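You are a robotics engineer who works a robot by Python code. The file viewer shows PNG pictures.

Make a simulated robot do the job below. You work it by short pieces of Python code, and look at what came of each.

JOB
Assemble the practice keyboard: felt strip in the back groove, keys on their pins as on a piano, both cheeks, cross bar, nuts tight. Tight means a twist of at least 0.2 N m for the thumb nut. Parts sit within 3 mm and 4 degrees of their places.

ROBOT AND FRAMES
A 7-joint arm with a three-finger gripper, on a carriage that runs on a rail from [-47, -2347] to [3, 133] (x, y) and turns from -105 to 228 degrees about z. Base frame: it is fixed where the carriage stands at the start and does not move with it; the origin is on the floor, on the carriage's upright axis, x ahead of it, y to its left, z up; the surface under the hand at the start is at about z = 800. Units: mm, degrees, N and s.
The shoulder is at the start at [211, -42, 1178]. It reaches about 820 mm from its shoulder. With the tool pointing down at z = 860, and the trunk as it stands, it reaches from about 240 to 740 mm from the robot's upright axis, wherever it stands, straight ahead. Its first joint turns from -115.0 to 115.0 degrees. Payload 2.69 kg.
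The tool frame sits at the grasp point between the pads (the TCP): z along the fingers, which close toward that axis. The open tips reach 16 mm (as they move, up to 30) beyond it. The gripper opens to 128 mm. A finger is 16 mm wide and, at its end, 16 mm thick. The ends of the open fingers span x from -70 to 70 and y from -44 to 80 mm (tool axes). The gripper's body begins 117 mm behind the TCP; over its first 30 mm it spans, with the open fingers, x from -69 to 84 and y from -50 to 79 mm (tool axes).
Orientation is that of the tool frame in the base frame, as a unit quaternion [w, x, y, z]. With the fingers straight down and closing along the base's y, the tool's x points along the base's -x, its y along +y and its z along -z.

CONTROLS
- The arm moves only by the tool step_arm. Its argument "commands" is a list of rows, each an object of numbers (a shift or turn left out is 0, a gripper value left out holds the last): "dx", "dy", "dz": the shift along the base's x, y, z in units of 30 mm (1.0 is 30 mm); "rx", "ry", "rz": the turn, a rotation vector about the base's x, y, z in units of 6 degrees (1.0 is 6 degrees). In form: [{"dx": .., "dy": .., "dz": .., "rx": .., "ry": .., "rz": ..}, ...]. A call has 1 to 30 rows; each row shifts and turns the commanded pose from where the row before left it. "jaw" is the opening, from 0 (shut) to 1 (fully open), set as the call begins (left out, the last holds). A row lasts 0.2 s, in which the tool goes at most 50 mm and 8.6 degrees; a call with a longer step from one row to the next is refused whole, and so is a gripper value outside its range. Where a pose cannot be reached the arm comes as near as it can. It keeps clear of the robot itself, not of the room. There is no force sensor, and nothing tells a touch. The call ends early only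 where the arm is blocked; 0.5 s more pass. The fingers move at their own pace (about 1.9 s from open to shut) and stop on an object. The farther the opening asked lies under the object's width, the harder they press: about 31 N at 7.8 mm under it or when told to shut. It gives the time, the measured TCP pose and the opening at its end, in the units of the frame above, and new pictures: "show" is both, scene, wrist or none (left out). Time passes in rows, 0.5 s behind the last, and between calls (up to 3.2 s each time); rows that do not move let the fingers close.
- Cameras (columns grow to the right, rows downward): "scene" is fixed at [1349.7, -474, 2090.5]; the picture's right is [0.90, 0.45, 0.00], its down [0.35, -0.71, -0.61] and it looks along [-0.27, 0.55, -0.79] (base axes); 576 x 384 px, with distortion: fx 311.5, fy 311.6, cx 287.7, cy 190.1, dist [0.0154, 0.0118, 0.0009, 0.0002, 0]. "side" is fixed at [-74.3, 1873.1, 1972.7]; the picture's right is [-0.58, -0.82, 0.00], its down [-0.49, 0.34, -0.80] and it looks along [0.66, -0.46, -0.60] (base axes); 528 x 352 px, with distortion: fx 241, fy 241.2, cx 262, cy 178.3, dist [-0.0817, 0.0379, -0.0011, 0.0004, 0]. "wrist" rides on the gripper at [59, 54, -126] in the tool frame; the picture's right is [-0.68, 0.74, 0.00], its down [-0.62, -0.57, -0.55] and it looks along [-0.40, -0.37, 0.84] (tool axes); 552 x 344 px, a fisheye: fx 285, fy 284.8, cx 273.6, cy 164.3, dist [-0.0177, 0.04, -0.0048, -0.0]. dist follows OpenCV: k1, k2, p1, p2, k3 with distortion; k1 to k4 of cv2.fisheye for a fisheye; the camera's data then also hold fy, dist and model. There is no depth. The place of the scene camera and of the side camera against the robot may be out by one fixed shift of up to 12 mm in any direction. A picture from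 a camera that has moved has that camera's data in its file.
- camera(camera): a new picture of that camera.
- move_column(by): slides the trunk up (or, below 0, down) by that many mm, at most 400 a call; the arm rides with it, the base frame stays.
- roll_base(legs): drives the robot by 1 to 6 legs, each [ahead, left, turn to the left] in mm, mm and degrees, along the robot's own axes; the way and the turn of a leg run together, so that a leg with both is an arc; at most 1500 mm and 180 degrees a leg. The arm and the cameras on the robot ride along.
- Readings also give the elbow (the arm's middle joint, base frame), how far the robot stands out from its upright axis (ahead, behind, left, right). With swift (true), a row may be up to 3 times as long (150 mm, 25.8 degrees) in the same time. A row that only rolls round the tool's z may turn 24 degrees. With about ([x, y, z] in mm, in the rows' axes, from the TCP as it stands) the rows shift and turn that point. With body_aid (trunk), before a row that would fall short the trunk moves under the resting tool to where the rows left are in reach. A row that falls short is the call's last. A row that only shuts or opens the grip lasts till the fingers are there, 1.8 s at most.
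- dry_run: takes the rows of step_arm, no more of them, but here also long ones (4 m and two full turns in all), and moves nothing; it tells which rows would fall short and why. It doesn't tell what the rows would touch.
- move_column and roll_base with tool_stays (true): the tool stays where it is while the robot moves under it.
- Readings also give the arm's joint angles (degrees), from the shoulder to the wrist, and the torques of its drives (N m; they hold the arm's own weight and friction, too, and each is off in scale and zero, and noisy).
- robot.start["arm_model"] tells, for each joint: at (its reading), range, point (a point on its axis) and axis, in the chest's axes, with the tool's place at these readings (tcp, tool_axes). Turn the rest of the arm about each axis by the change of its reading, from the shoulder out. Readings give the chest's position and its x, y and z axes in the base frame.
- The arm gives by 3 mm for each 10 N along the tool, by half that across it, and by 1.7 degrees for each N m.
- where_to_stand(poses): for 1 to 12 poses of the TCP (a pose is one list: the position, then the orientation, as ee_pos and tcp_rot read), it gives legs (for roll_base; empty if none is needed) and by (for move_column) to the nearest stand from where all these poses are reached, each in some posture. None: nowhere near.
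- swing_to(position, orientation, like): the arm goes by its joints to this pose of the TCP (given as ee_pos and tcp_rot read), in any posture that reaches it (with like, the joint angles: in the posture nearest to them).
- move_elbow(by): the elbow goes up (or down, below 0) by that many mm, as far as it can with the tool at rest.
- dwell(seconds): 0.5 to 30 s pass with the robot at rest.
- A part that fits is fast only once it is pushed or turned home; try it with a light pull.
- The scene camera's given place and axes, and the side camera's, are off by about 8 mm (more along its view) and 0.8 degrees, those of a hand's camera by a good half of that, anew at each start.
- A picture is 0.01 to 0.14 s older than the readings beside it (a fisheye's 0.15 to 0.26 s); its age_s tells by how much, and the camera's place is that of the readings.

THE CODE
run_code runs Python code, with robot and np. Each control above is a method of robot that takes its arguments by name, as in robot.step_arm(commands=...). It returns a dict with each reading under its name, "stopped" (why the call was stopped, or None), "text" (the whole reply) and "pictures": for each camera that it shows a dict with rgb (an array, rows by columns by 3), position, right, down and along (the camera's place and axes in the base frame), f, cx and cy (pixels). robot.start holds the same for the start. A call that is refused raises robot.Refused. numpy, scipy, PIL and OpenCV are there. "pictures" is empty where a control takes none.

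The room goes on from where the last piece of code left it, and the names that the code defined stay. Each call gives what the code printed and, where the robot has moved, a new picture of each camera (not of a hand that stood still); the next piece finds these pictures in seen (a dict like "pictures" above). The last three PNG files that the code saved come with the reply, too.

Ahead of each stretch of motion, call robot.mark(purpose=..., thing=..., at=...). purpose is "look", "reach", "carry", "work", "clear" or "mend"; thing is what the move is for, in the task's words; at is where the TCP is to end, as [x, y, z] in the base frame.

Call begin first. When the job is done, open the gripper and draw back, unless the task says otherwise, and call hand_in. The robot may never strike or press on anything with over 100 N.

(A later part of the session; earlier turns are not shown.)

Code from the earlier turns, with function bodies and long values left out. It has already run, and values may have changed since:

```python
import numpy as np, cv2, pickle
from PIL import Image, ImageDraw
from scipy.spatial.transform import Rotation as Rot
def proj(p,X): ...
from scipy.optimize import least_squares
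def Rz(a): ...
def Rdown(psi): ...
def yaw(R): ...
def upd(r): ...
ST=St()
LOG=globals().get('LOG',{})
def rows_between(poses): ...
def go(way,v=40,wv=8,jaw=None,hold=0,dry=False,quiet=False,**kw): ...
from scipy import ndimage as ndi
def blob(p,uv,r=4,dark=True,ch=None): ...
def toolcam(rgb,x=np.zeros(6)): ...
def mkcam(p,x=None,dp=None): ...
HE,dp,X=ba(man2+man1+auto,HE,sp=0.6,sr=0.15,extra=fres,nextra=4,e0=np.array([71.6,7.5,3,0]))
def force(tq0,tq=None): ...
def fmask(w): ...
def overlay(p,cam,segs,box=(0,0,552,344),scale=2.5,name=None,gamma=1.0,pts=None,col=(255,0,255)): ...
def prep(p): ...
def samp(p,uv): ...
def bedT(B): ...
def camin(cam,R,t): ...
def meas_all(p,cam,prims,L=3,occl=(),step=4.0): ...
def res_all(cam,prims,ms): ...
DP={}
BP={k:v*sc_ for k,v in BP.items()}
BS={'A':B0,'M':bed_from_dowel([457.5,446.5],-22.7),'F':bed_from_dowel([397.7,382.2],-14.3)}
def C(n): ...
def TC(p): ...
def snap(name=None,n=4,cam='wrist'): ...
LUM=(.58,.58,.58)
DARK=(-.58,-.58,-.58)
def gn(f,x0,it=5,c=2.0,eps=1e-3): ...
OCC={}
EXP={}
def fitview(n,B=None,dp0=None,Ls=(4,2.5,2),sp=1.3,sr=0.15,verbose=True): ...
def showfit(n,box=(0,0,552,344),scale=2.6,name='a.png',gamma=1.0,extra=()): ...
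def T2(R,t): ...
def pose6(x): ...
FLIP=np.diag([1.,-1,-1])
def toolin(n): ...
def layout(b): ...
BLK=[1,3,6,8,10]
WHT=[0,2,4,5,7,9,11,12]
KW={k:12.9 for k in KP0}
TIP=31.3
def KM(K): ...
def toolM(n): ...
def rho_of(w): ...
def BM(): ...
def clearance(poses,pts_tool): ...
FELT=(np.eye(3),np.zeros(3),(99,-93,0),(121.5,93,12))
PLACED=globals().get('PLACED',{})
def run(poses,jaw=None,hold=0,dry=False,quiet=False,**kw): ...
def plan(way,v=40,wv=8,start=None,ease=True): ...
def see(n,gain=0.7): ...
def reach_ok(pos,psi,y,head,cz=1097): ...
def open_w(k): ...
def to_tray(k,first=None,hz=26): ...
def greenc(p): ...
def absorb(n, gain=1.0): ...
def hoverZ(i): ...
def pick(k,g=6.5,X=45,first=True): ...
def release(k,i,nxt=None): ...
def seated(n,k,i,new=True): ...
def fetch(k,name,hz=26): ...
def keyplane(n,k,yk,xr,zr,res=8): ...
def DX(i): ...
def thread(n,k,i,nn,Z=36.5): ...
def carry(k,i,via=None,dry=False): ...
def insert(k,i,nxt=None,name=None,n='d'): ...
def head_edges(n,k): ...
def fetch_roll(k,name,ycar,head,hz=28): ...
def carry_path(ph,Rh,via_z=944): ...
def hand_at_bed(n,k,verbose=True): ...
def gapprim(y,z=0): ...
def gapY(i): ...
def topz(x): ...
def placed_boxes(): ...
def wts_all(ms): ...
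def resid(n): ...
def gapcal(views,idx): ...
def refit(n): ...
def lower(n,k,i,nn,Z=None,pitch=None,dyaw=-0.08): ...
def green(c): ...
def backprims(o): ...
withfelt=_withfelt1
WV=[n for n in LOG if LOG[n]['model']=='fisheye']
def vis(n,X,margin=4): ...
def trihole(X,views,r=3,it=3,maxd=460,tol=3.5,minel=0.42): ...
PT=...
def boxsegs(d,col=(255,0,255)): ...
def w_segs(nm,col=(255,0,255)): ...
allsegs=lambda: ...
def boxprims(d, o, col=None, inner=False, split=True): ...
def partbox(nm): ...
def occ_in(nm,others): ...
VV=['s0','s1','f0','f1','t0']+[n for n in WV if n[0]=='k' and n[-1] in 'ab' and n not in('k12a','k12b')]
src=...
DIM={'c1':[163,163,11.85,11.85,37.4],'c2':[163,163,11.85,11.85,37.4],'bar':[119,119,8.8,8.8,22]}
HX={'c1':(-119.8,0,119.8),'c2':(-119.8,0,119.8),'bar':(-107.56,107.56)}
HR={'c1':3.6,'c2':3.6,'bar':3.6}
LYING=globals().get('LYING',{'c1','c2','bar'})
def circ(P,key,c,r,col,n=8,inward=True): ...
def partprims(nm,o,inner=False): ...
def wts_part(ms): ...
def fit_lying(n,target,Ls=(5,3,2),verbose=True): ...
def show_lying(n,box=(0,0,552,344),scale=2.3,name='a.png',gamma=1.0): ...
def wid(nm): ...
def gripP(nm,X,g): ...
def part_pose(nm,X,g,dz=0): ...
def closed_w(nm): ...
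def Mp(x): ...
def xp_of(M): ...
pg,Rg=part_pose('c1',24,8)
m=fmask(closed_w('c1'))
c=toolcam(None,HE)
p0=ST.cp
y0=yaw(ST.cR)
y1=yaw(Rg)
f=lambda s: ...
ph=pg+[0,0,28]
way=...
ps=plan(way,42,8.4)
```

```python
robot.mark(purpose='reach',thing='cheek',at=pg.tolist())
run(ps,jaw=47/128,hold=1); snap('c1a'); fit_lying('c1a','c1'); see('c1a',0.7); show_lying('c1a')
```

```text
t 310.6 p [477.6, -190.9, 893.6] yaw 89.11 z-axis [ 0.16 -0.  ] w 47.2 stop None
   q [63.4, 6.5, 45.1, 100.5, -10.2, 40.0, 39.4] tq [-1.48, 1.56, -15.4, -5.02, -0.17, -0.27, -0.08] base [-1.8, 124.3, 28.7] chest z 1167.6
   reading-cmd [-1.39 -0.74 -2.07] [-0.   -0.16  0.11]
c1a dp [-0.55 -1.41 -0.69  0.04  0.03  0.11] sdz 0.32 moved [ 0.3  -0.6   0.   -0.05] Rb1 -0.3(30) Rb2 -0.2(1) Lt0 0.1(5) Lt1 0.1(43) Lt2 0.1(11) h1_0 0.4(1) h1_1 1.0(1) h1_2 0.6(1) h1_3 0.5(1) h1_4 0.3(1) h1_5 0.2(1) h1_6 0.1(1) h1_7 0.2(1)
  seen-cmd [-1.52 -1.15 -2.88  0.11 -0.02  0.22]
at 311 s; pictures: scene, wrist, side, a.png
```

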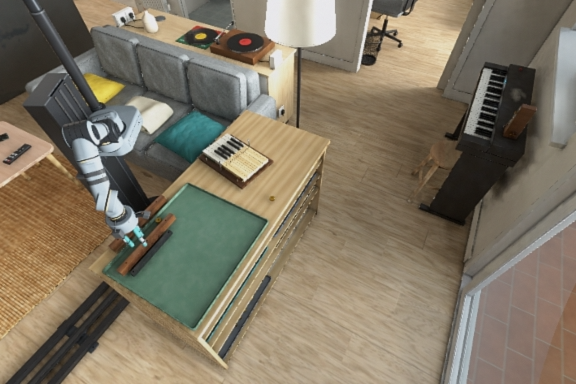

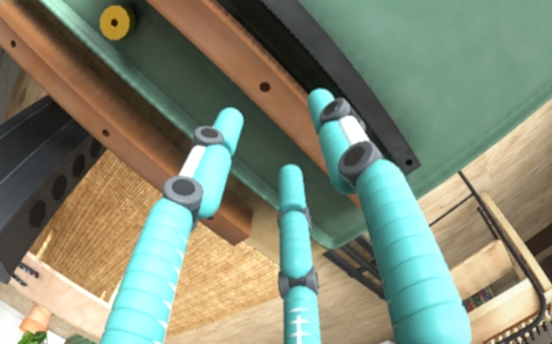

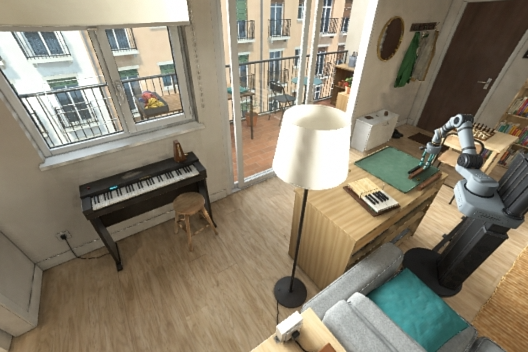

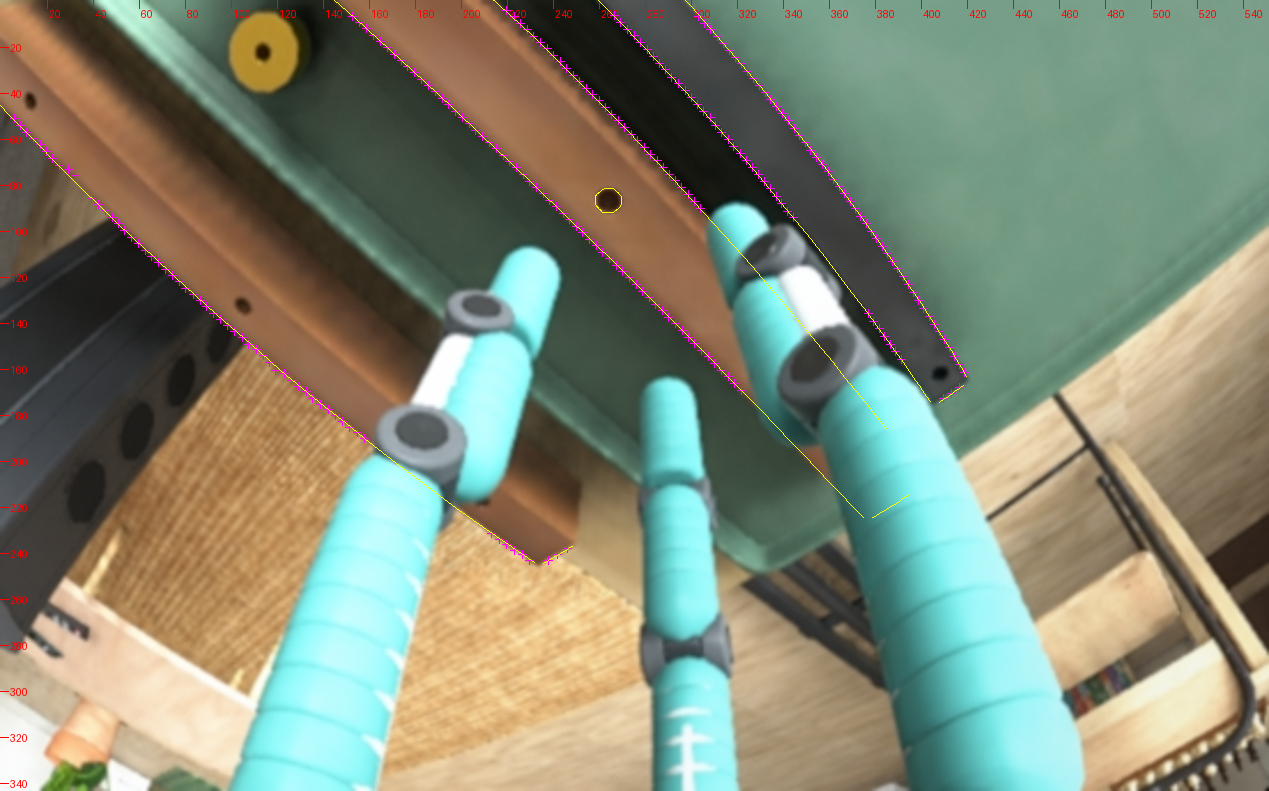

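```python
nm='c1'; pg,Rg=part_pose(nm,24,8.3); pg=pg+Rg@[0,0.3,0]
go([(np.r_[pg[:2],pg[2]+14],Rg,10),(pg,Rg,8)],quiet=True)
snap('c1b'); fit_lying('c1b',nm); see('c1b',0.5)
x=xp_of(np.linalg.inv(toolM('c1b'))@KM(PT[nm])); print('before closing',x,'force',force(LOG['c1a']['tq']))
def holefit(n,cam,c0,r0=3.5):
    p=prep(LOG[n]); c=np.array(c0,float); r=r0
    for it in range(3):
        a=np.arange(24)*np.pi/12; rr=np.arange(r-1.6,r+1.6,.05); U=np.c_[np.cos(a),np.sin(a),0*a]
        I=samp(p,proj(cam,c+U[:,None,:]*rr[None,:,None])).sum(-1); g=np.gradient(ndi.gaussian_filter1d(I,3,axis=1),axis=1); e=rr[g.argmax(1)]
        s=np.linalg.lstsq(np.c_[U[:,:2],np.ones(24)],e,rcond=None)[0]; c[:2]+=s[:2]; r=s[2]
    return c,r,np.std(e-np.c_[U[:,:2],np.ones(24)]@s)
for n in ('c1a','c1b'): print(holefit(n,camin(C(n),*bedT(PT[nm])),(0,0,0)))
show_lying('c1b',(160,20,400,200),5)
```

```text
c1b dp [ 0.23 -1.11  1.06  0.02  0.06  0.06] sdz 0.27 moved [-0.07  0.76  0.   -0.  ] Rb1 -0.3(32) Rb2 -0.1(2) Lt0 0.1(11) Lt1 -0.0(36) Lt2 0.1(15) h1_0 0.2(1) h1_1 0.7(1) h1_2 0.7(1) h1_3 0.3(1) h1_4 0.4(1) h1_5 0.4(1) h1_6 0.2(1) h1_7 0.3(1)
  seen-cmd [ 0.44  0.5   0.72  0.07 -0.06  0.34]
before closing [24.19  5.87 23.75  0.06 -0.07  0.34] force [-0.06  0.36  0.69]
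(array([-0.82, -0.29,  0.  ]), np.float64(3.33958333333334), np.float64(0.07917768326219077))
(array([-0.01, -0.11,  0.  ]), np.float64(3.368750000000008), np.float64(0.07607979661907044))
at 312 s; pictures: scene, wrist, side, a.png
```

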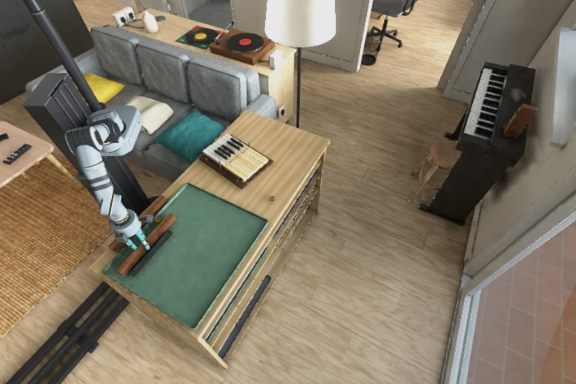

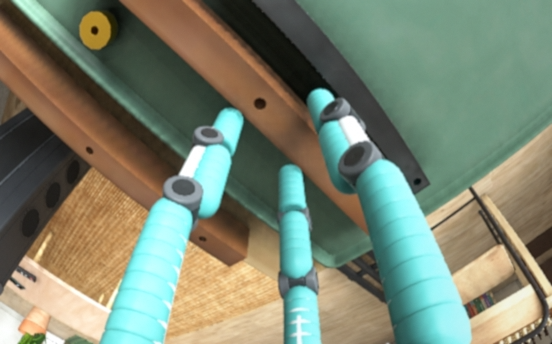

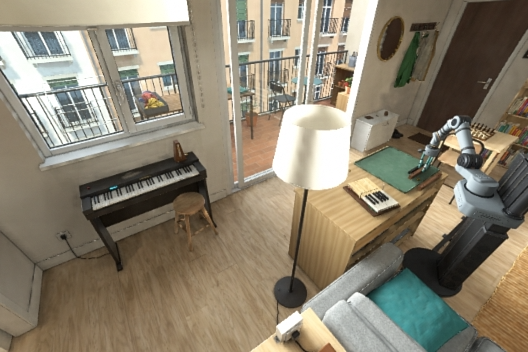

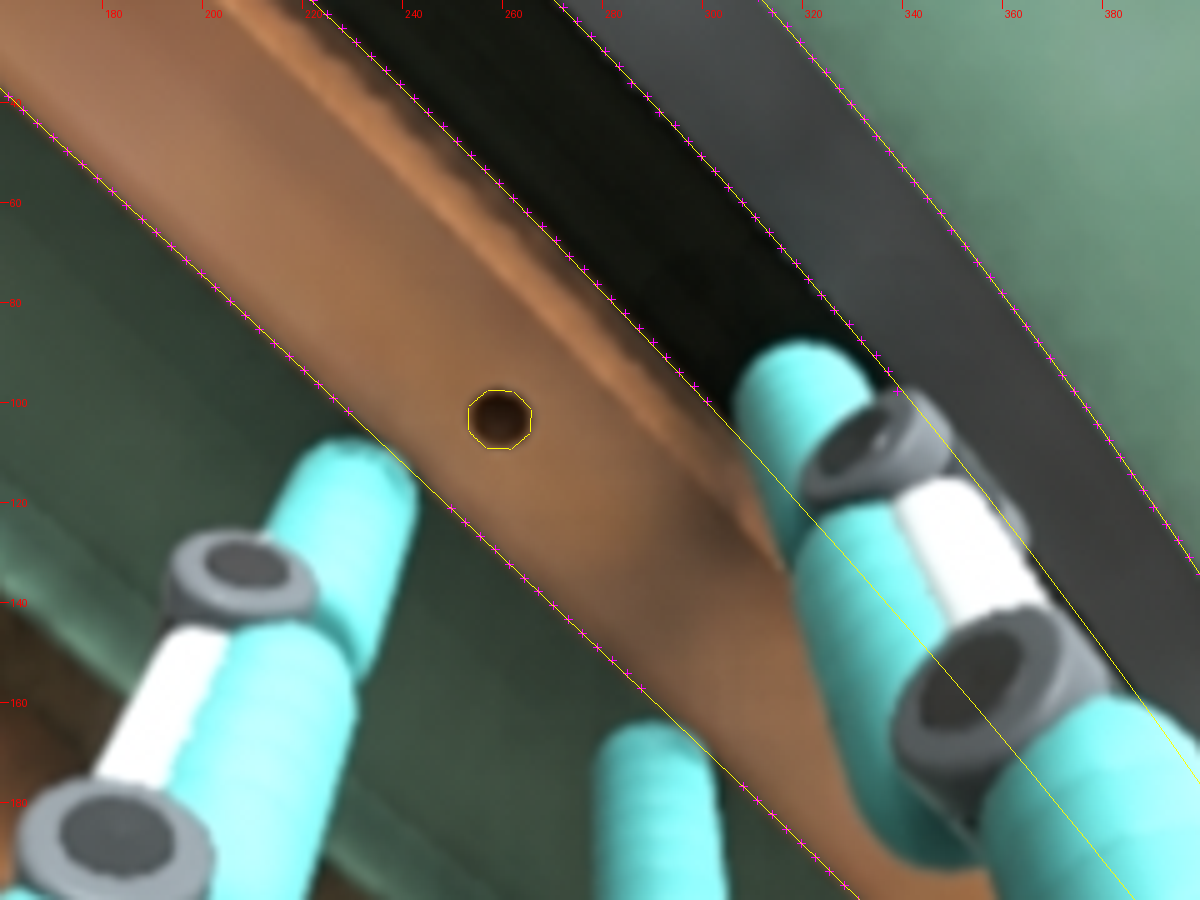

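```python
src='''
HR={'c1':3.37,'c2':3.37,'bar':3.37}
XP=globals().get('XP',{})
def fit_inhand(n,nm,x0,sig,Ls=(3,2,2),verbose=True,drop=(),sg=0.4):
    p=prep(LOG[n]); c=TC(p); x=np.array(x0,float)
    for L in Ls:
        M=Mp(x); cam=camin(c,M[:3,:3],M[:3,3]); pr={a:v for a,v in partprims(nm,cam['position']).items() if a not in drop and a[:2] not in drop}
        ms=meas_all(p,cam,pr,L); w=wts_part(ms)
        def f(x): M=Mp(x); return res_all(camin(c,M[:3,:3],M[:3,3]),pr,ms)*w/sg,(x-x0)/np.array(sig)
        x,Cv=gn(f,x,4,c=1.5)
    p['hms']=ms; p['hpr']=pr; p['xp']=x; M=Mp(x); cam=camin(c,M[:3,:3],M[:3,3])
    if verbose: print(n,'in hand',x,'change',x-x0,' '.join('%s %.1f(%d)'%(a,np.median(res_all(cam,pr,{a:m})),len(m)) for a,m in ms.items()))
    return x
def partsegs(n,Mto,col=(255,0,0)):
    p=LOG[n]; M=Mto@Mp(p['xp'])
    return [(M[:3,:3]@np.array(v[0])+M[:3,3],M[:3,:3]@np.array(v[1])+M[:3,3],col) for v in p['hpr'].values()]
def close_on(nm,squeeze=9):
    upd(robot.step_arm(commands=[dict(dx=0.)],jaw=(closed_w(nm)-squeeze)/128)); print('opening',ST.w)
    n=nm+'c'; snap(n); fit_lying(n,nm,verbose=False); see(n,0.3); xg=xp_of(np.linalg.inv(toolM(n))@KM(PT[nm]))
    XP[nm]=fit_inhand(n,nm,xg,[1,1,.2,.15,.15,.3]); LYING.discard(nm)
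'''
open('lib40.py','w').write(src); exec(src)
go([(ST.cp-[0,0,1.5],ST.cR)],v=4,quiet=True)
close_on('c1')
```

```text
opening 37.3
  seen-cmd [-0.01 -0.61 -0.35 -0.03 -0.   -0.33]
c1c in hand [24.52  6.78 21.46 -0.    0.01 -0.14] change [ 0.02  0.01 -0.05 -0.04  0.01  0.  ] Rb1 -0.1(31) Rb2 -0.2(2) Lt1 0.1(35) Lt2 0.0(15) h1_0 -0.1(1) h1_1 0.4(1) h1_2 -0.0(1) h1_3 0.0(1) h1_4 0.2(1) h1_5 -0.2(1) h1_6 -0.1(1) h1_7 -0.0(1)
at 313 s; pictures: scene, wrist, side
```

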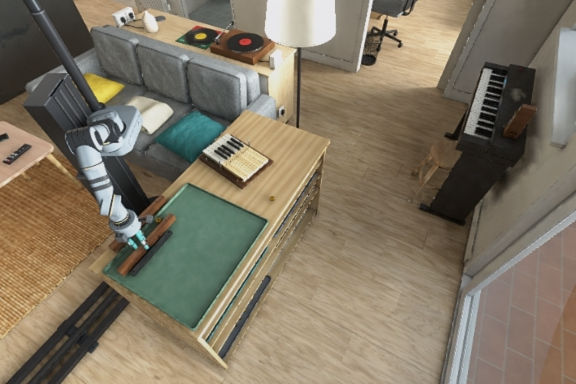

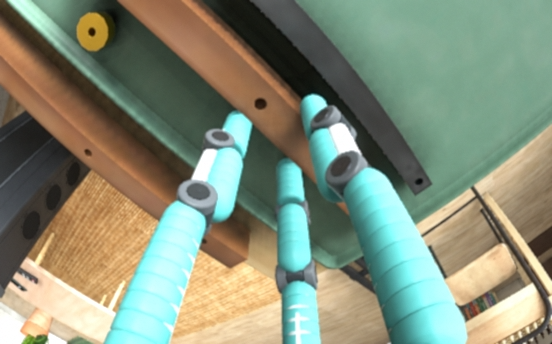

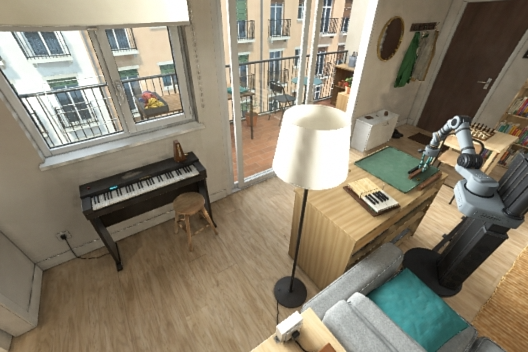

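```python
src='''
def cheekM(side,Z,dX=0,dY=0,dyaw=0,pitch=0):
    return T2(Rz(180+dyaw)@Rot.from_euler('y',pitch,degrees=True).as_matrix(),[BP['sx']+dX,side*BP['sy']+dY,Z+37.4])
def tool_for(Mbed,x):
    M=BM()@Mbed@np.linalg.inv(Mp(x)); return M[:3,3],M[:3,:3]
def partpts(nm,x):
    M=Mp(x); d=DIM[nm]; X=np.array([(a,b,-d[4]) for a in np.arange(-d[0],d[1],3.) for b in (-d[2],0,d[3])]); return X@M[:3,:3].T+M[:3,3]
SEATED=globals().get('SEATED',{})
def seated_boxes():
    out=placed_boxes()
    for nm,M in SEATED.items(): d=DIM[nm]; out.append((M[:3,:3],M[:3,3],(-d[0],-d[2],-d[4]),(d[1],d[3],0)))
    return out
def look_part(n,nm,new=True,dp0=None,drop=(),sig=(.25,.25,.2,.3,.4,.12)):
    if new: snap(n)
    x=fit_inhand(n,nm,XP[nm],sig,drop=drop); EXP[n]=withfelt; d=np.zeros(6) if dp0 is None else dp0; D=DIM[nm]
    for Ls in ((4,2.5,2),(2,2)):
        c=mkcam(LOG[n],None,d); M=np.linalg.inv(BM())@T2(c['RT'],c['T'])@Mp(x)
        OCC[n]=[(M[:3,:3],M[:3,3],(-D[0]-1,-D[2]-1.5,-D[4]-1),(D[1]+1,D[3]+1.5,1)),FELT]+seated_boxes()
        d=fitview(n,dp0=d,Ls=Ls,verbose=(len(Ls)==2))
    return part_state(n,nm)
def part_state(n,nm):
    M=toolin(n)@Mp(LOG[n]['xp']); e=Rot.from_matrix(M[:3,:3]).as_euler('ZYX',degrees=True); s=''
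    pins=np.array([(x,y) for x in (BP['dx0'],BP['sx'],BP['dx1']) for y in (-BP['sy'],BP['sy'])])
    for hx in HX[nm][::-1]:
        h=(M@[hx,0,-DIM[nm][4],1])[:3]; j=np.linalg.norm(pins-h[:2],axis=1).argmin(); s+=' | dX %.2f dY %.2f Z %.2f'%(*(h[:2]-pins[j]),h[2])
    print('  ',nm,s,'| yaw %.2f pitch %.2f roll %.2f'%(e[0]%360,e[1],e[2])); return M
'''
open('lib41.py','w').write(src); exec(src)
nm='c1'; ph,Rh=tool_for(cheekM(1,82,dY=-27),XP[nm]); p0=ST.cp; y0=yaw(ST.cR); y1=yaw(Rh); f=lambda s:Rdown(y0+(y1-y0)*s)
way=[(p0+[0,0,30],ST.cR,14),(p0+[8,50,62],f(.05)),(np.array([540,170,958.]),f(.75)),(np.r_[ph[:2]+[-10,-50],958],Rh),(ph,Rh,25)]
ps=plan(way,40,8.4); print(len(ps),clearance(ps,partpts(nm,XP[nm])),ph); t=robot.dry_run(commands=rows_between(ps)[:30])['text']; print(t)
pe,Re=tool_for(cheekM(1,76),XP[nm]); print(pe,reach_ok(pe,yaw(Re),124.3,28.7,1168))
assert 'every row' in t and clearance(ps,partpts(nm,XP[nm]))[0]>5
robot.mark(purpose='carry',thing='cheek',at=(pe-[0,0,72]).tolist())
run(ps,hold=1); look_part('c1d',nm); see('c1d',0.6); resid('c1d')
showfit('c1d',(0,0,552,344),2.4,'hover.png',extra=partsegs('c1d',toolin('c1d')))
```

```text
24 (np.float64(11.0), 16.75, -1) [586.45 519.51 955.02]
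every row is in reach
[592.23 545.89 949.02] q4 36 q7 18 e 0.0
t 318.7 p [584.8, 520.7, 955.8] yaw 167.48 z-axis [0.47 0.06] w 37.3 stop None
   q [4.2, -13.4, 57.0, 56.0, -22.6, 78.8, 28.3] tq [-1.42, 1.59, -19.11, -6.82, -0.08, -0.17, -0.1] base [-1.8, 124.3, 28.7] chest z 1167.9
   reading-cmd [-1.65  1.19  0.78] [ 0.07 -0.46 -0.02]
c1d in hand [24.39  6.68 21.41  0.16  0.47 -0.22] change [-0.13 -0.1  -0.06  0.16  0.47 -0.08] Rb1 0.1(32) Rb2 -0.2(2) Lt1 0.2(37) Lt2 0.1(15) h1_0 0.1(1) h1_1 0.4(1) h1_2 0.1(1) h1_3 0.2(1) h1_4 0.3(1) h1_5 -0.3(1) h1_6 -0.1(1) h1_7 0.1(1)
c1d dp [-0.43 -0.06  1.28 -0.03 -0.14 -0.03] sd [0.47 0.4  0.54] n 43 mad 0.1
   c1  | dX -1.33 dY -26.45 Z 83.41 | dX -1.75 dY -26.35 Z 83.63 | dX -1.15 dY -26.26 Z 83.85 | yaw 180.05 pitch 0.11 roll 0.05
  seen-cmd [-1.97  1.17  1.8  -0.01 -0.58 -0.04]
c1d plB 0.12(6) studN -0.04(5) studX 0.98(2) d1X -0.32(1) gap11 0.10(6) gap10 -0.10(5) gap9 0.10(4) gap8 0.15(4) gap7 -0.00(3) gap6 -0.10(3) gap5 -0.25(4)
at 319 s; pictures: scene, wrist, side, hover.png
```

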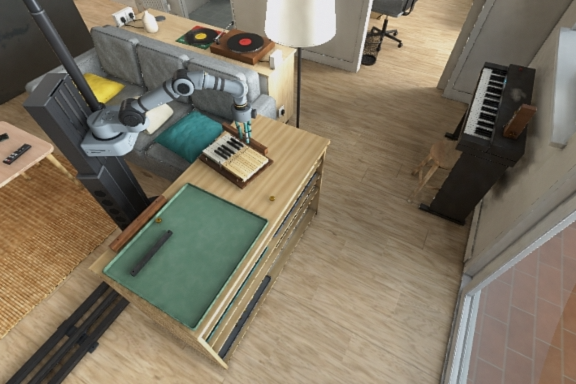

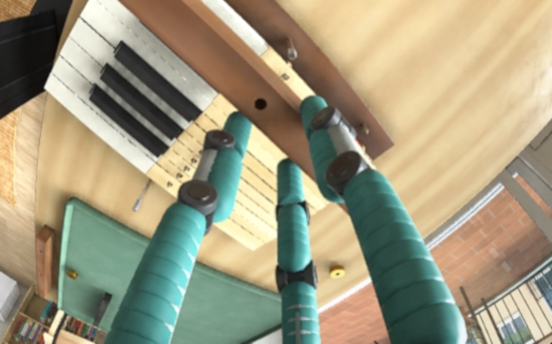

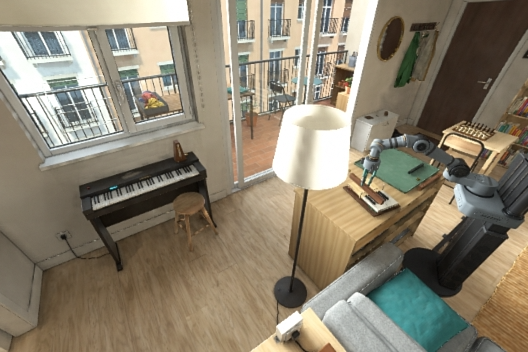

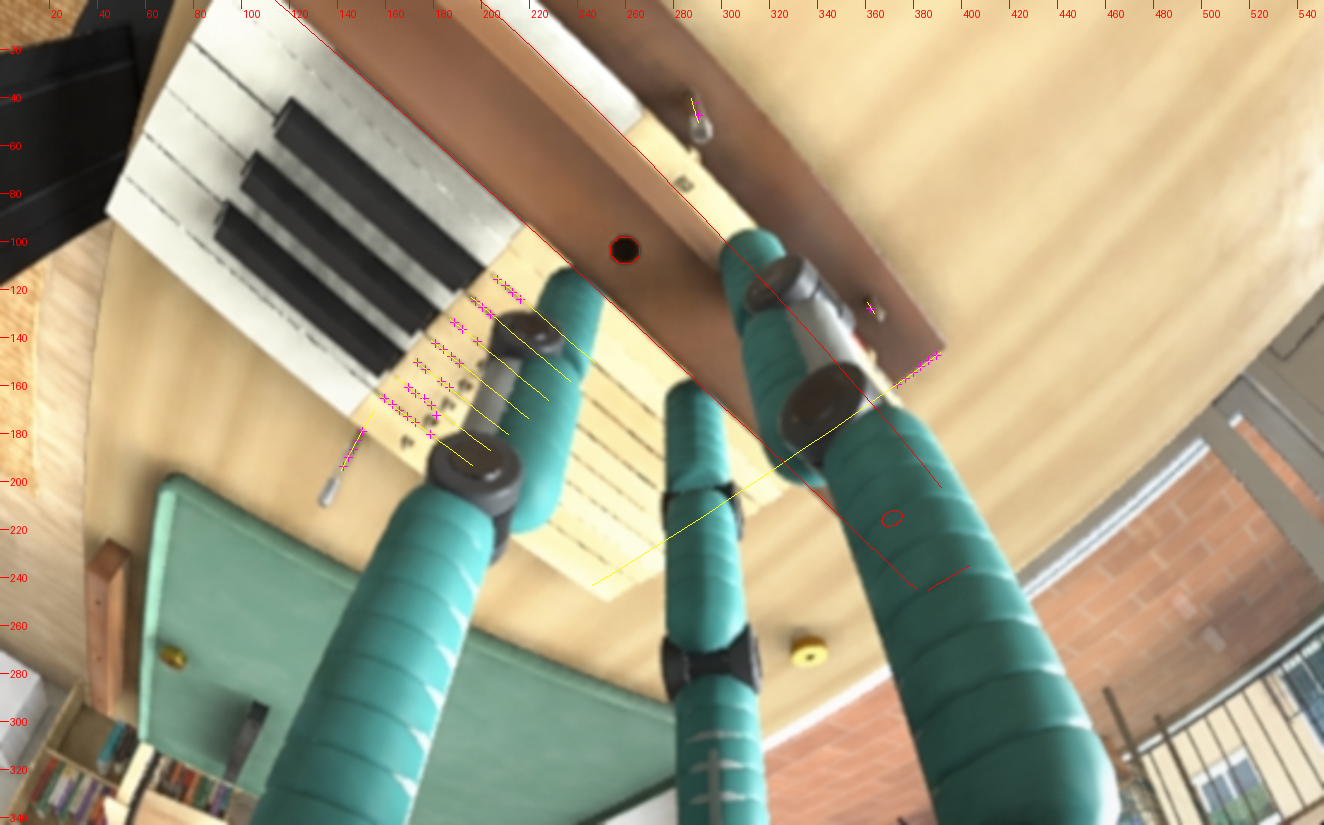

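```python
src='''
LM=globals().get('LM',{'z0':0.,'sl':0.})
def lmlines():
    L={}; p=BP['pitch']; ys=layout(BP)
    for j in range(7): L['sw%d'%j]=('Y',(3-j)*p,-180,-140,'pin',.3)
    for i in (4,11): L['st%d'%i]=('Y',gapY(i),-135,-34,'pin',.3)
    for i in range(12):
        L['sa%d'%i]=('Y',gapY(i),-25,50,'pin',.3); L['sb%d'%i]=('Y',gapY(i),55,134,'pin',.3)
    y=ys[12]-KW['k7']/2
    L['cN0']=('Y',y,-180,-32,'edge',((0,1,0),(.3,.5,.8))); L['cN1']=('Y',y,-25,134,'edge',((0,1,0),LUM))
    for j,i in enumerate(WHT):
        L['fr%d'%i]=('X',-183,(3.5-j)*p-9.5,(3.5-j)*p+9.5,'edge',((1,0,0),(.3,.5,.8)))
        L['wb%d'%i]=('X',-28.5,ys[i]-KW[PLACED[i]]/2+1.5,ys[i]+KW[PLACED[i]]/2-1.5,'edge',((-1,0,0),(-.5,-.2,.85)))
    for i in range(13): L['bk%d'%i]=('X',139.5,ys[i]-KW[PLACED[i]]/2+1.5,ys[i]+KW[PLACED[i]]/2-1.5,'edge',((-1,0,0),LUM))
    return L
LL=lmlines()
def lmprims(lm,keys=None):
    P={}; z=lambda x:topz(x)+lm['z0']+lm['sl']*x/100
    for k,(ax,c,a,b,kind,arg) in LL.items():
        if keys is not None and k not in keys: continue
        o=lm.get(k,0); s=lm.get(k+'s',0)
        if ax=='Y': P[k]=((a,c+o-s,z(a)),(b,c+o+s,z(b)),kind,arg)
        else: P[k]=((c+o,a,z(c)),(c+o,b,z(c)),kind,arg)
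    return P
def lm_need(k):
    import re
    i=int(re.sub('[^0-9]','',k)); t=k[:2]
    return 12 if t=='cN' else WHT[i] if t=='sw' else i
def wts_all(ms):
    if not ms: return np.zeros(0)
    return np.concatenate([np.minimum(m[:,5]/25,1)*min(1,np.sqrt((5 if k[:3]=='gap' or k[:2] in('sa','sb','sw','st') else 3 if k[:2] in('fr','wb','bk') else 12)/len(m))) for k,m in ms.items()])
'''
open('lib42.py','w').write(src); exec(src)
VB={}
for kk,i in (('k3',4),('k8',3),('k9',2),('k10',1),('k12',0)):
    for s in 'deg': VB[kk+s]=i+(0 if s=='g' else 1)
VB['c1d']=0
def occ_for(n):
    lo=VB[n]; oc=[OCC[n][0]] if n[-1]!='g' else []
    for i in BLK:
        if i>=lo: y=layout(BP)[i]; oc.append((np.eye(3),np.zeros(3),(-135,y-7,13),(-28,y+7,47)))
    return oc
names=list(LL); pn=['z0','sl']+names+[k+'s' for k in names if LL[k][0]=='Y']
for it in range(3):
    OB={}
    for n in VB:
        p=prep(LOG[n]); cam=camin(C(n),*bedT(BS['F'])); keys=[k for k in names if lm_need(k)>=VB[n]]
        ms=meas_all(p,cam,lmprims(LM,keys),3 if it==0 else 2,occ_for(n)); old={k:m for k,m in p['ms'].items() if k[:3]!='gap' and k not in LL and k!='plXb'}
        OB[n]=(ms,wts_all(ms),old,wts_all(old),p['prims'])
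    vs=list(VB); x=np.r_[[LM.get(k,0) for k in pn],np.concatenate([DP[n] for n in vs])]; nl=len(pn)
    sig=np.array([1,.6]+[1.5 if LL[k][0]=='X' else .7 for k in names]+[.4]*(nl-2-len(names)))
    for g in range(3):
        H=np.diag(np.r_[1/sig**2,np.tile(np.r_[[1/1.3**2]*3,[1/.15**2]*3],len(vs))]); gr=H@x
        for j,n in enumerate(vs):
            ms,w,old,wo,pr=OB[n]; sl=slice(nl+6*j,nl+6*j+6)
            def f(l,d,parts=False):
                cam=camin(mkcam(LOG[n],None,d),*bedT(BS['F'])); lm=dict(zip(pn,l))
                return np.r_[res_all(cam,lmprims(lm,ms),ms)*w,res_all(cam,pr,old)*wo]/.35
            r=f(x[:nl],x[sl]); J=np.zeros((len(r),len(x))); rw=1/np.sqrt(1+(r/2)**2)
            for a in range(6): d=x[sl].copy(); d[a]+=1e-3; J[:,nl+6*j+a]=(f(x[:nl],d)-r)/1e-3
            for a in (0,1): l=x[:nl].copy(); l[a]+=1e-3; J[:,a]=(f(l,x[sl])-r)/1e-3
            own=np.r_[np.concatenate([[pn.index(k)]*len(m) for k,m in ms.items()]),[-1]*(len(r)-sum(len(m) for m in ms.values()))].astype(int); ok=np.where(own>=0)[0]
            l=x[:nl].copy(); l[2:2+len(names)]+=1e-3; J[ok,own[ok]]=((f(l,x[sl])-r)/1e-3)[ok]
            l=x[:nl].copy(); l[2+len(names):]+=1e-3; dd=(f(l,x[sl])-r)/1e-3
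            for q in ok:
                if pn[own[q]]+'s' in pn: J[q,pn.index(pn[own[q]]+'s')]=dd[q]
            J*=rw[:,None]; H+=J.T@J; gr+=J.T@(r*rw)
        Cv=np.linalg.inv(H); x-=Cv@gr
    LM.update(zip(pn,x[:nl]))
    for j,n in enumerate(vs): DP[n]=x[nl+6*j:nl+6*j+6].copy()
sd=np.sqrt(np.diag(Cv)); print(' '.join('%s %.2f(%.2f)'%(k,LM[k],s) for k,s in zip(pn,sd) if k[-1]!='s'))
for j,n in enumerate(vs): print(n,DP[n],sd[nl+6*j:nl+6*j+3])
part_state('c1d','c1')
cam=camin(C('c1d'),*bedT(BS['F'])); ms=OB['c1d'][0]
overlay(LOG['c1d'],cam,[v[:2] for v in lmprims(LM,ms).values()],(30,0,400,270),3.6,'a.png',pts=np.vstack([m[:,1:3] for m in ms.values()]),col=(255,0,0))
```

```text
z0 -1.05(0.18) sl 1.45(0.12) sw0 0.00(0.70) sw1 0.00(0.70) sw2 -0.05(0.25) sw3 -0.02(0.17) sw4 0.06(0.19) sw5 0.13(0.21) sw6 -0.23(0.25) st4 0.07(0.11) st11 -0.14(0.20) sa0 0.09(0.13) sb0 0.10(0.39) sa1 0.45(0.09) sb1 0.42(0.32) sa2 -0.06(0.08) sb2 0.05(0.16) sa3 -0.10(0.08) sb3 -0.06(0.19) sa4 0.53(0.10) sb4 0.72(0.33) sa5 -0.07(0.09) sb5 0.24(0.12) sa6 -0.05(0.10) sb6 0.17(0.12) sa7 -0.03(0.11) sb7 0.07(0.13) sa8 -0.02(0.12) sb8 -0.04(0.14) sa9 0.01(0.13) sb9 -0.01(0.17) sa10 -0.07(0.14) sb10 0.07(0.32) sa11 0.07(0.15) sb11 0.26(0.20) cN0 -0.05(0.23) cN1 0.12(0.18) fr0 0.00(1.50) wb0 0.42(0.20) fr2 0.00(1.50) wb2 0.63(0.10) fr4 0.00(1.50) wb4 -0.17(0.10) fr5 0.00(1.50) wb5 0.89(0.07) fr7 2.30(0.26) wb7 0.92(0.07) fr9 2.05(0.27) wb9 0.75(0.08) fr11 -0.86(0.48) wb11 1.31(0.10) fr12 1.65(0.37) wb12 0.47(0.07) bk0 0.00(1.50) bk1 0.00(1.50) bk2 0.00(1.50) bk3 1.57(0.51) bk4 0.40(0.38) bk5 1.26(0.31) bk6 1.38(0.37) bk7 1.08(0.48) bk8 0.93(0.40) bk9 1.16(0.26) bk10 2.01(0.24) bk11 1.75(0.23) bk12 0.89(0.21)
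k3d [ 1.05  1.09 -0.23 -0.02 -0.17  0.14] [0.08 0.11 0.11]
k3e [ 0.7   1.12  1.43  0.08 -0.17  0.01] [0.07 0.09 0.1 ]
k3g [ 0.38  0.75 -0.04 -0.06 -0.17  0.03] [0.05 0.07 0.1 ]
k8d [ 1.63  0.94 -0.14 -0.01 -0.13  0.04] [0.08 0.1  0.1 ]
k8e [ 1.1   1.12  0.1  -0.05 -0.11  0.01] [0.07 0.09 0.1 ]
k8g [ 1.51  0.63 -0.68  0.05 -0.19 -0.03] [0.06 0.06 0.1 ]
k9d [ 1.96  0.89 -0.32 -0.01 -0.07  0.02] [0.09 0.1  0.12]
k9e [ 1.95  1.05 -0.2   0.06 -0.18  0.03] [0.08 0.08 0.11]
k9g [ 1.47  0.43 -0.58  0.01 -0.24  0.07] [0.06 0.06 0.11]
k10d [ 1.43  0.59 -1.04  0.08 -0.12 -0.08] [0.1  0.1  0.13]
k10e [ 0.07  0.13  0.1   0.03 -0.15 -0.09] [0.1  0.08 0.13]
k10g [ 0.98  0.51  0.78 -0.02 -0.25 -0.01] [0.08 0.07 0.13]
k12d [ 0.89  0.97  0.46 -0.01 -0.17 -0.03] [0.14 0.13 0.18]
k12e [-0.21  1.05  0.84 -0.03 -0.08  0.04] [0.11 0.12 0.19]
k12g [ 0.58  0.6   0.21  0.09 -0.18 -0.01] [0.1  0.13 0.22]
c1d [ 0.09  0.01  0.91  0.1  -0.1  -0.09] [0.3  0.2  0.25]
   c1  | dX -0.90 dY -25.99 Z 83.23 | dX -1.32 dY -26.03 Z 83.31 | dX -0.72 dY -26.06 Z 83.38 | yaw 179.98 pitch 0.04 roll -0.06
at 319 s; pictures: a.png
```

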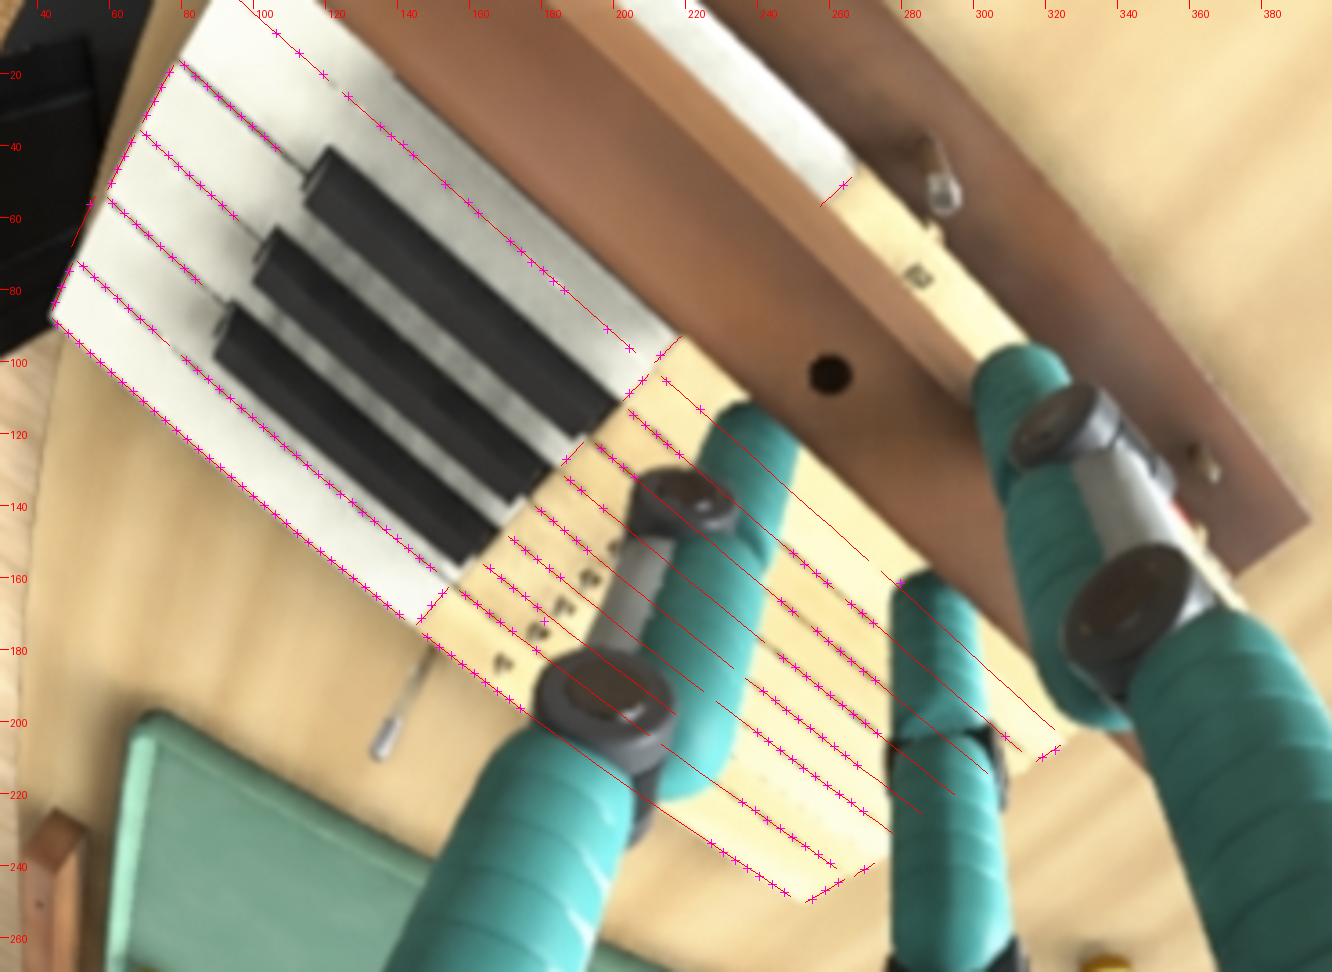

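```python
def cyl_segs(x,y,z0,z1,r,o,col=(255,0,0)):
    v=np.array([x,y])-o[:2]; s=np.array([-v[1],v[0]])/np.linalg.norm(v)*r; S=[((x+a*s[0],y+a*s[1],z0),(x+a*s[0],y+a*s[1],z1),col) for a in (-1,1)]
    A=np.linspace(0,2*np.pi,17)
    return S+[((x+r*np.cos(a),y+r*np.sin(a),z1),(x+r*np.cos(b),y+r*np.sin(b),z1),col) for a,b in zip(A[:-1],A[1:])]
def tile(ims,nc,name):
    w,h=ims[0].size; W=Image.new('RGB',(w*nc,h*((len(ims)+nc-1)//nc)))
    for j,im in enumerate(ims): W.paste(im,(w*(j%nc),h*(j//nc)))
    W.save(name)
ims=[]
for n,s in (('k10d',1),('k10g',1),('k12d',1),('k12g',1),('c1d',1),('k3d',-1),('k4e',-1),('k2e',-1)):
    cam=camin(C(n),*bedT(LOG[n]['B'])); u=proj(cam,[BP['sx'],s*BP['sy'],62]).round().astype(int)
    ims.append(overlay(LOG[n],cam,cyl_segs(BP['sx'],s*BP['sy'],0,72,3,cam['position']),(u[0]-16,u[1]-16,u[0]+16,u[1]+16),10,None))
tile(ims,4,'a.png')
```

```text
at 319 s; pictures: a.png
```

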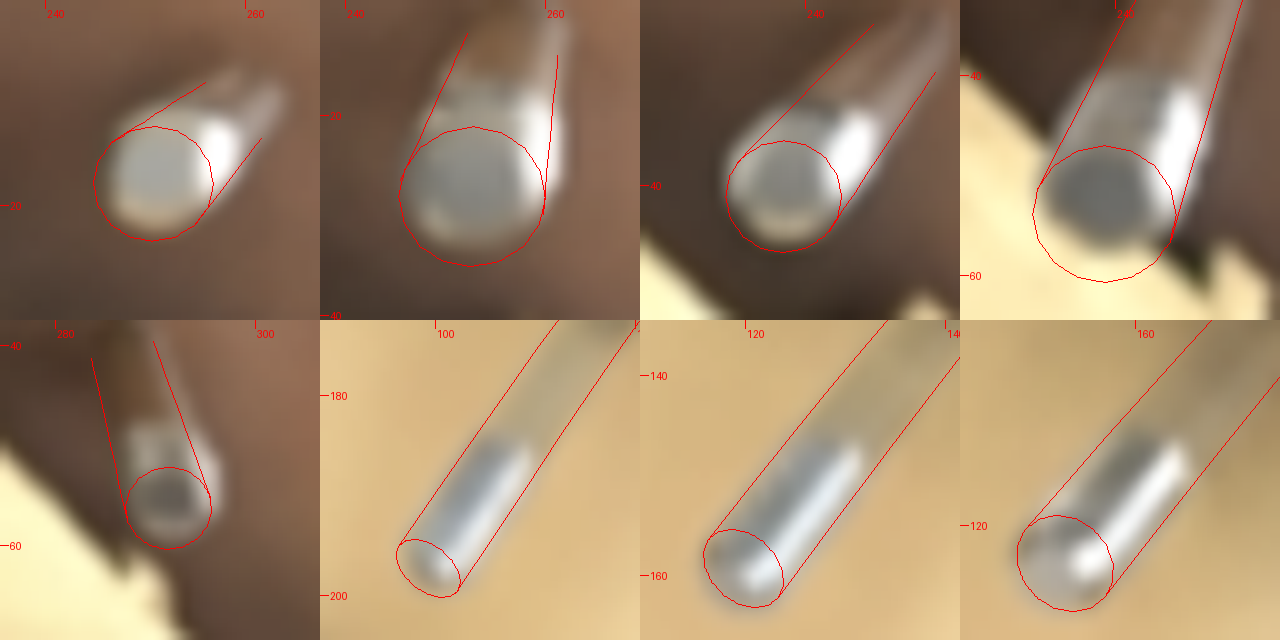

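```python
off={'k10d':(.7,-1.4),'k10g':(.3,-1.3),'k12d':(.1,-1.5),'k12g':(0,-1.6),'c1d':(.1,-.9)}
X0=np.array([BP['sx'],BP['sy'],72.]); cams={n:camin(C(n),*bedT(BS['F'])) for n in off}
r=least_squares(lambda d:np.concatenate([proj(cams[n],X0+d)-proj(cams[n],X0)-off[n] for n in off]+[[d[2]*0.1]]),np.zeros(3)); print(r.x,r.fun.round(2))
ims=[]
for n,xx in (('k10d','dx1'),('k10g','dx1'),('k12d','dx1'),('k12e','dx1'),('c1d','dx1'),('k9d','dx1'),('k8d','dx1'),('k3e','dx1')):
    cam=camin(C(n),*bedT(LOG[n]['B'])); u=proj(cam,[BP[xx],BP['sy'],9]).round().astype(int)
    ims.append(overlay(LOG[n],cam,cyl_segs(BP[xx],BP['sy'],0,16,3,cam['position']),(u[0]-16,u[1]-16,u[0]+16,u[1]+16),10,None))
tile(ims,4,'a.png'); print({k:round(BP[k],2) for k in ('sx','sy','dx0','dx1','py','px0','px1')})
```

```text
[-0.4   0.55 -0.06] [-0.46  0.1  -0.01 -0.29  0.11  0.22  0.26  0.04  0.1  -0.03 -0.01]
{'sx': np.float64(-17.06), 'sy': np.float64(107.56), 'dx0': np.float64(-137.28), 'dx1': np.float64(102.15), 'py': np.float64(124.73), 'px0': np.float64(-188.19), 'px1': np.float64(151.19)}
at 319 s; pictures: a.png
```

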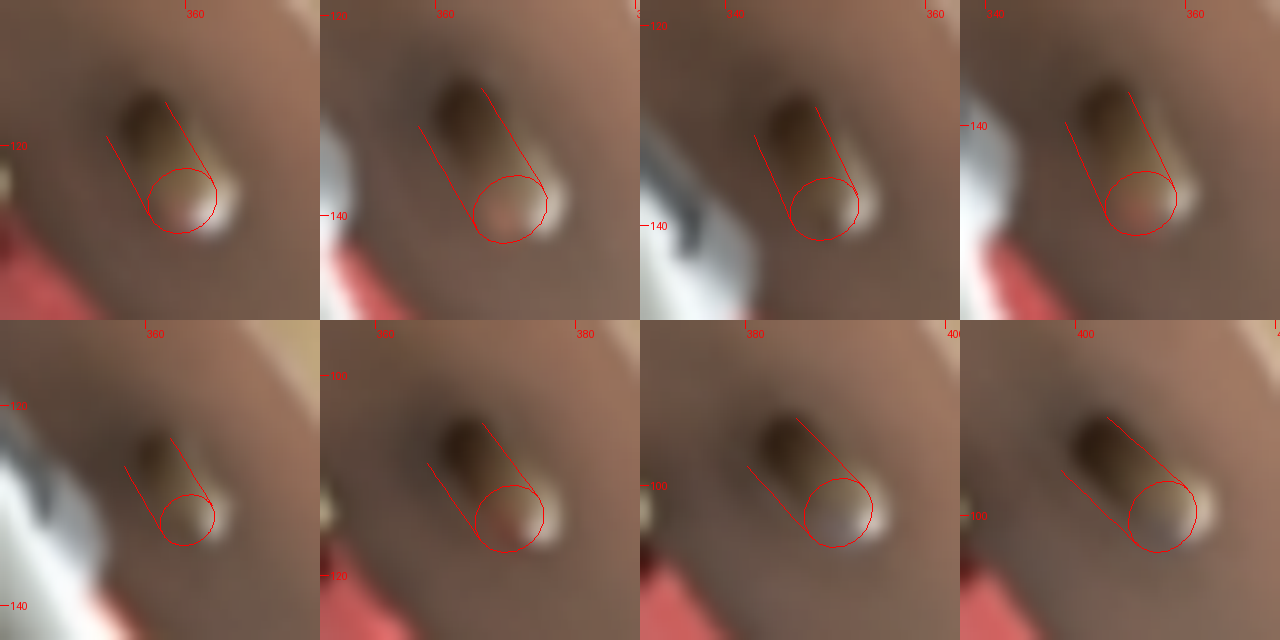

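```python
src='''
STUD={1:np.array([-17.5,108.15]),-1:np.array([-17.4,-107.55])}
def cheekM(side,Z,dX=0,dY=0,dyaw=0,pitch=0):
    return T2(Rz(180+dyaw)@Rot.from_euler('y',pitch,degrees=True).as_matrix(),[STUD[side][0]+dX,STUD[side][1]+dY,Z+37.4])
def withkeys(P,b,o):
    Q={k:v for k,v in P.items() if k in('plB','plN','plX','plF','studN')}
    if 'plN' in Q and (o[1]+88)/(o[2]-33)*33+93>BP['py']-4: del Q['plN']
    Q.update(lmprims(LM,[k for k in LL if k in LMOK])); return Q
def black_boxes(): return [(np.eye(3),np.zeros(3),(-135,layout(BP)[i]-7,13),(-28,layout(BP)[i]+7,47)) for i in BLK]
def seated_boxes():
    out=black_boxes()+[(np.eye(3),np.zeros(3),(-181,-93,13),(139,93,30))]
    for nm,M in SEATED.items(): d=DIM[nm]; out.append((M[:3,:3],M[:3,3],(-d[0]-1,-d[2]-1,-d[4]),(d[1]+1,d[3]+1,0.5)))
    return out
def look_part(n,nm,new=True,dp0=None,drop=(),sig=(.25,.25,.2,.3,.4,.12)):
    if new: snap(n)
    x=fit_inhand(n,nm,XP[nm],sig,drop=drop); EXP[n]=withkeys; d=np.zeros(6) if dp0 is None else dp0; D=DIM[nm]
    for Ls in ((4,2.5,2),(2,2)):
        c=mkcam(LOG[n],None,d); M=np.linalg.inv(BM())@T2(c['RT'],c['T'])@Mp(x)
        OCC[n]=[(M[:3,:3],M[:3,3],(-D[0]-1,-D[2]-1.5,-D[4]-1),(D[1]+1,D[3]+1.5,1))]+seated_boxes()
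        d=fitview(n,dp0=d,Ls=Ls,verbose=(len(Ls)==2))
    return part_state(n,nm)
def part_state(n,nm):
    M=toolin(n)@Mp(LOG[n]['xp']); e=Rot.from_matrix(M[:3,:3]).as_euler('ZYX',degrees=True); s=''
    pins=np.array([STUD[y]+[x,0] for x in (-119.8,0,119.8) for y in (-1,1)])
    for hx in HX[nm][::-1]:
        h=(M@[hx,0,-DIM[nm][4],1])[:3]; j=np.linalg.norm(pins-h[:2],axis=1).argmin(); s+=' | dX %.2f dY %.2f Z %.2f'%(*(h[:2]-pins[j]),h[2])
    print('  ',nm,s,'| yaw %.2f pitch %.2f roll %.2f'%(e[0]%360,e[1],e[2])); return M
'''
LMOK={k for k,s in zip(pn,sd) if k in LL and s<0.45}-{'fr11'}
open('lib43.py','w').write(src); exec(src)
look_part('c1d','c1',new=False)
x=LOG['c1d']['xp']; pt,Rt=tool_for(cheekM(1,75.5),x)
go([(np.r_[pt[:2]+[-1,-4],pt[2]+4],Rt,9),(pt,Rt,3)],wv=1,hold=1,quiet=True)
look_part('c1e','c1'); see('c1e',0.5); resid('c1e')
showfit('c1e',(30,0,420,270),3.4,'hover.png',extra=partsegs('c1e',toolin('c1e'))+cyl_segs(*STUD[1],0,72,3,camin(C('c1e'),*bedT(BS['F']))['position'],(0,255,0)))
```

```text
c1d in hand [24.39  6.68 21.41  0.16  0.47 -0.22] change [-0.13 -0.1  -0.06  0.16  0.47 -0.08] Rb1 0.1(32) Rb2 -0.2(2) Lt1 0.2(37) Lt2 0.1(15) h1_0 0.1(1) h1_1 0.4(1) h1_2 0.1(1) h1_3 0.2(1) h1_4 0.3(1) h1_5 -0.3(1) h1_6 -0.1(1) h1_7 0.1(1)
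c1d dp [ 0.21  0.02  0.95  0.1  -0.07 -0.11] sd [0.29 0.17 0.2 ] n 249 mad 0.1
   c1  | dX -0.79 dY -26.51 Z 83.33 | dX -0.79 dY -26.58 Z 83.36 | dX -0.79 dY -26.65 Z 83.39 | yaw 179.97 pitch 0.01 roll -0.07
c1e in hand [24.4   6.79 21.49  0.04 -0.05 -0.12] change [-0.12  0.01  0.02  0.04 -0.05  0.02] Rb1 0.1(31) Rb2 -0.0(2) Lt1 -0.0(37) Lt2 -0.0(15) h1_0 0.1(1) h1_1 0.2(1) h1_2 -0.1(1) h1_3 0.1(1) h1_4 0.3(1) h1_5 -0.0(1) h1_6 0.2(1) h1_7 0.3(1)
c1e dp [ 1.09  1.1   1.35  0.07 -0.09 -0.03] sd [0.3  0.15 0.35] n 256 mad 0.1
   c1  | dX 0.90 dY 0.06 Z 74.30 | dX 0.89 dY -0.20 Z 75.44 | dX 0.89 dY -0.46 Z 76.58 | yaw 179.88 pitch 0.55 roll -0.06
  seen-cmd [ 0.45 -0.45  0.04 -0.06 -0.01 -0.02]
c1e studN -0.00(5) sw2 -0.00(7) sw3 0.00(9) sw4 0.00(9) sw5 0.00(8) sw6 0.00(8) st4 -0.00(17) sa2 -0.00(10) sb2 -0.00(6) sa3 -0.00(8) sb3 -0.05(2) sa4 0.00(1) sb4 0.10(1) sa5 -0.10(4) sb5 0.00(9) sa6 0.00(6) sb6 0.00(9) sa7 0.05(6) sb7 0.10(11) sa8 0.00(6) sb8 0.15(8) sa9 0.00(8) sb9 0.15(8) sa10 0.00(8) sa11 0.00(9) sb11 0.15(6) cN0 0.00(31) cN1 -0.10(13) wb2 0.25(2) wb4 -0.20(1) wb5 -0.15(2) fr7 -0.01(4) fr9 -0.11(3) fr12 -0.00(3) wb12 0.00(3) bk9 -0.09(1) bk10 -0.09(1) bk11 0.11(1) bk12 0.11(2)
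at 320 s; pictures: scene, wrist, side, hover.png
```

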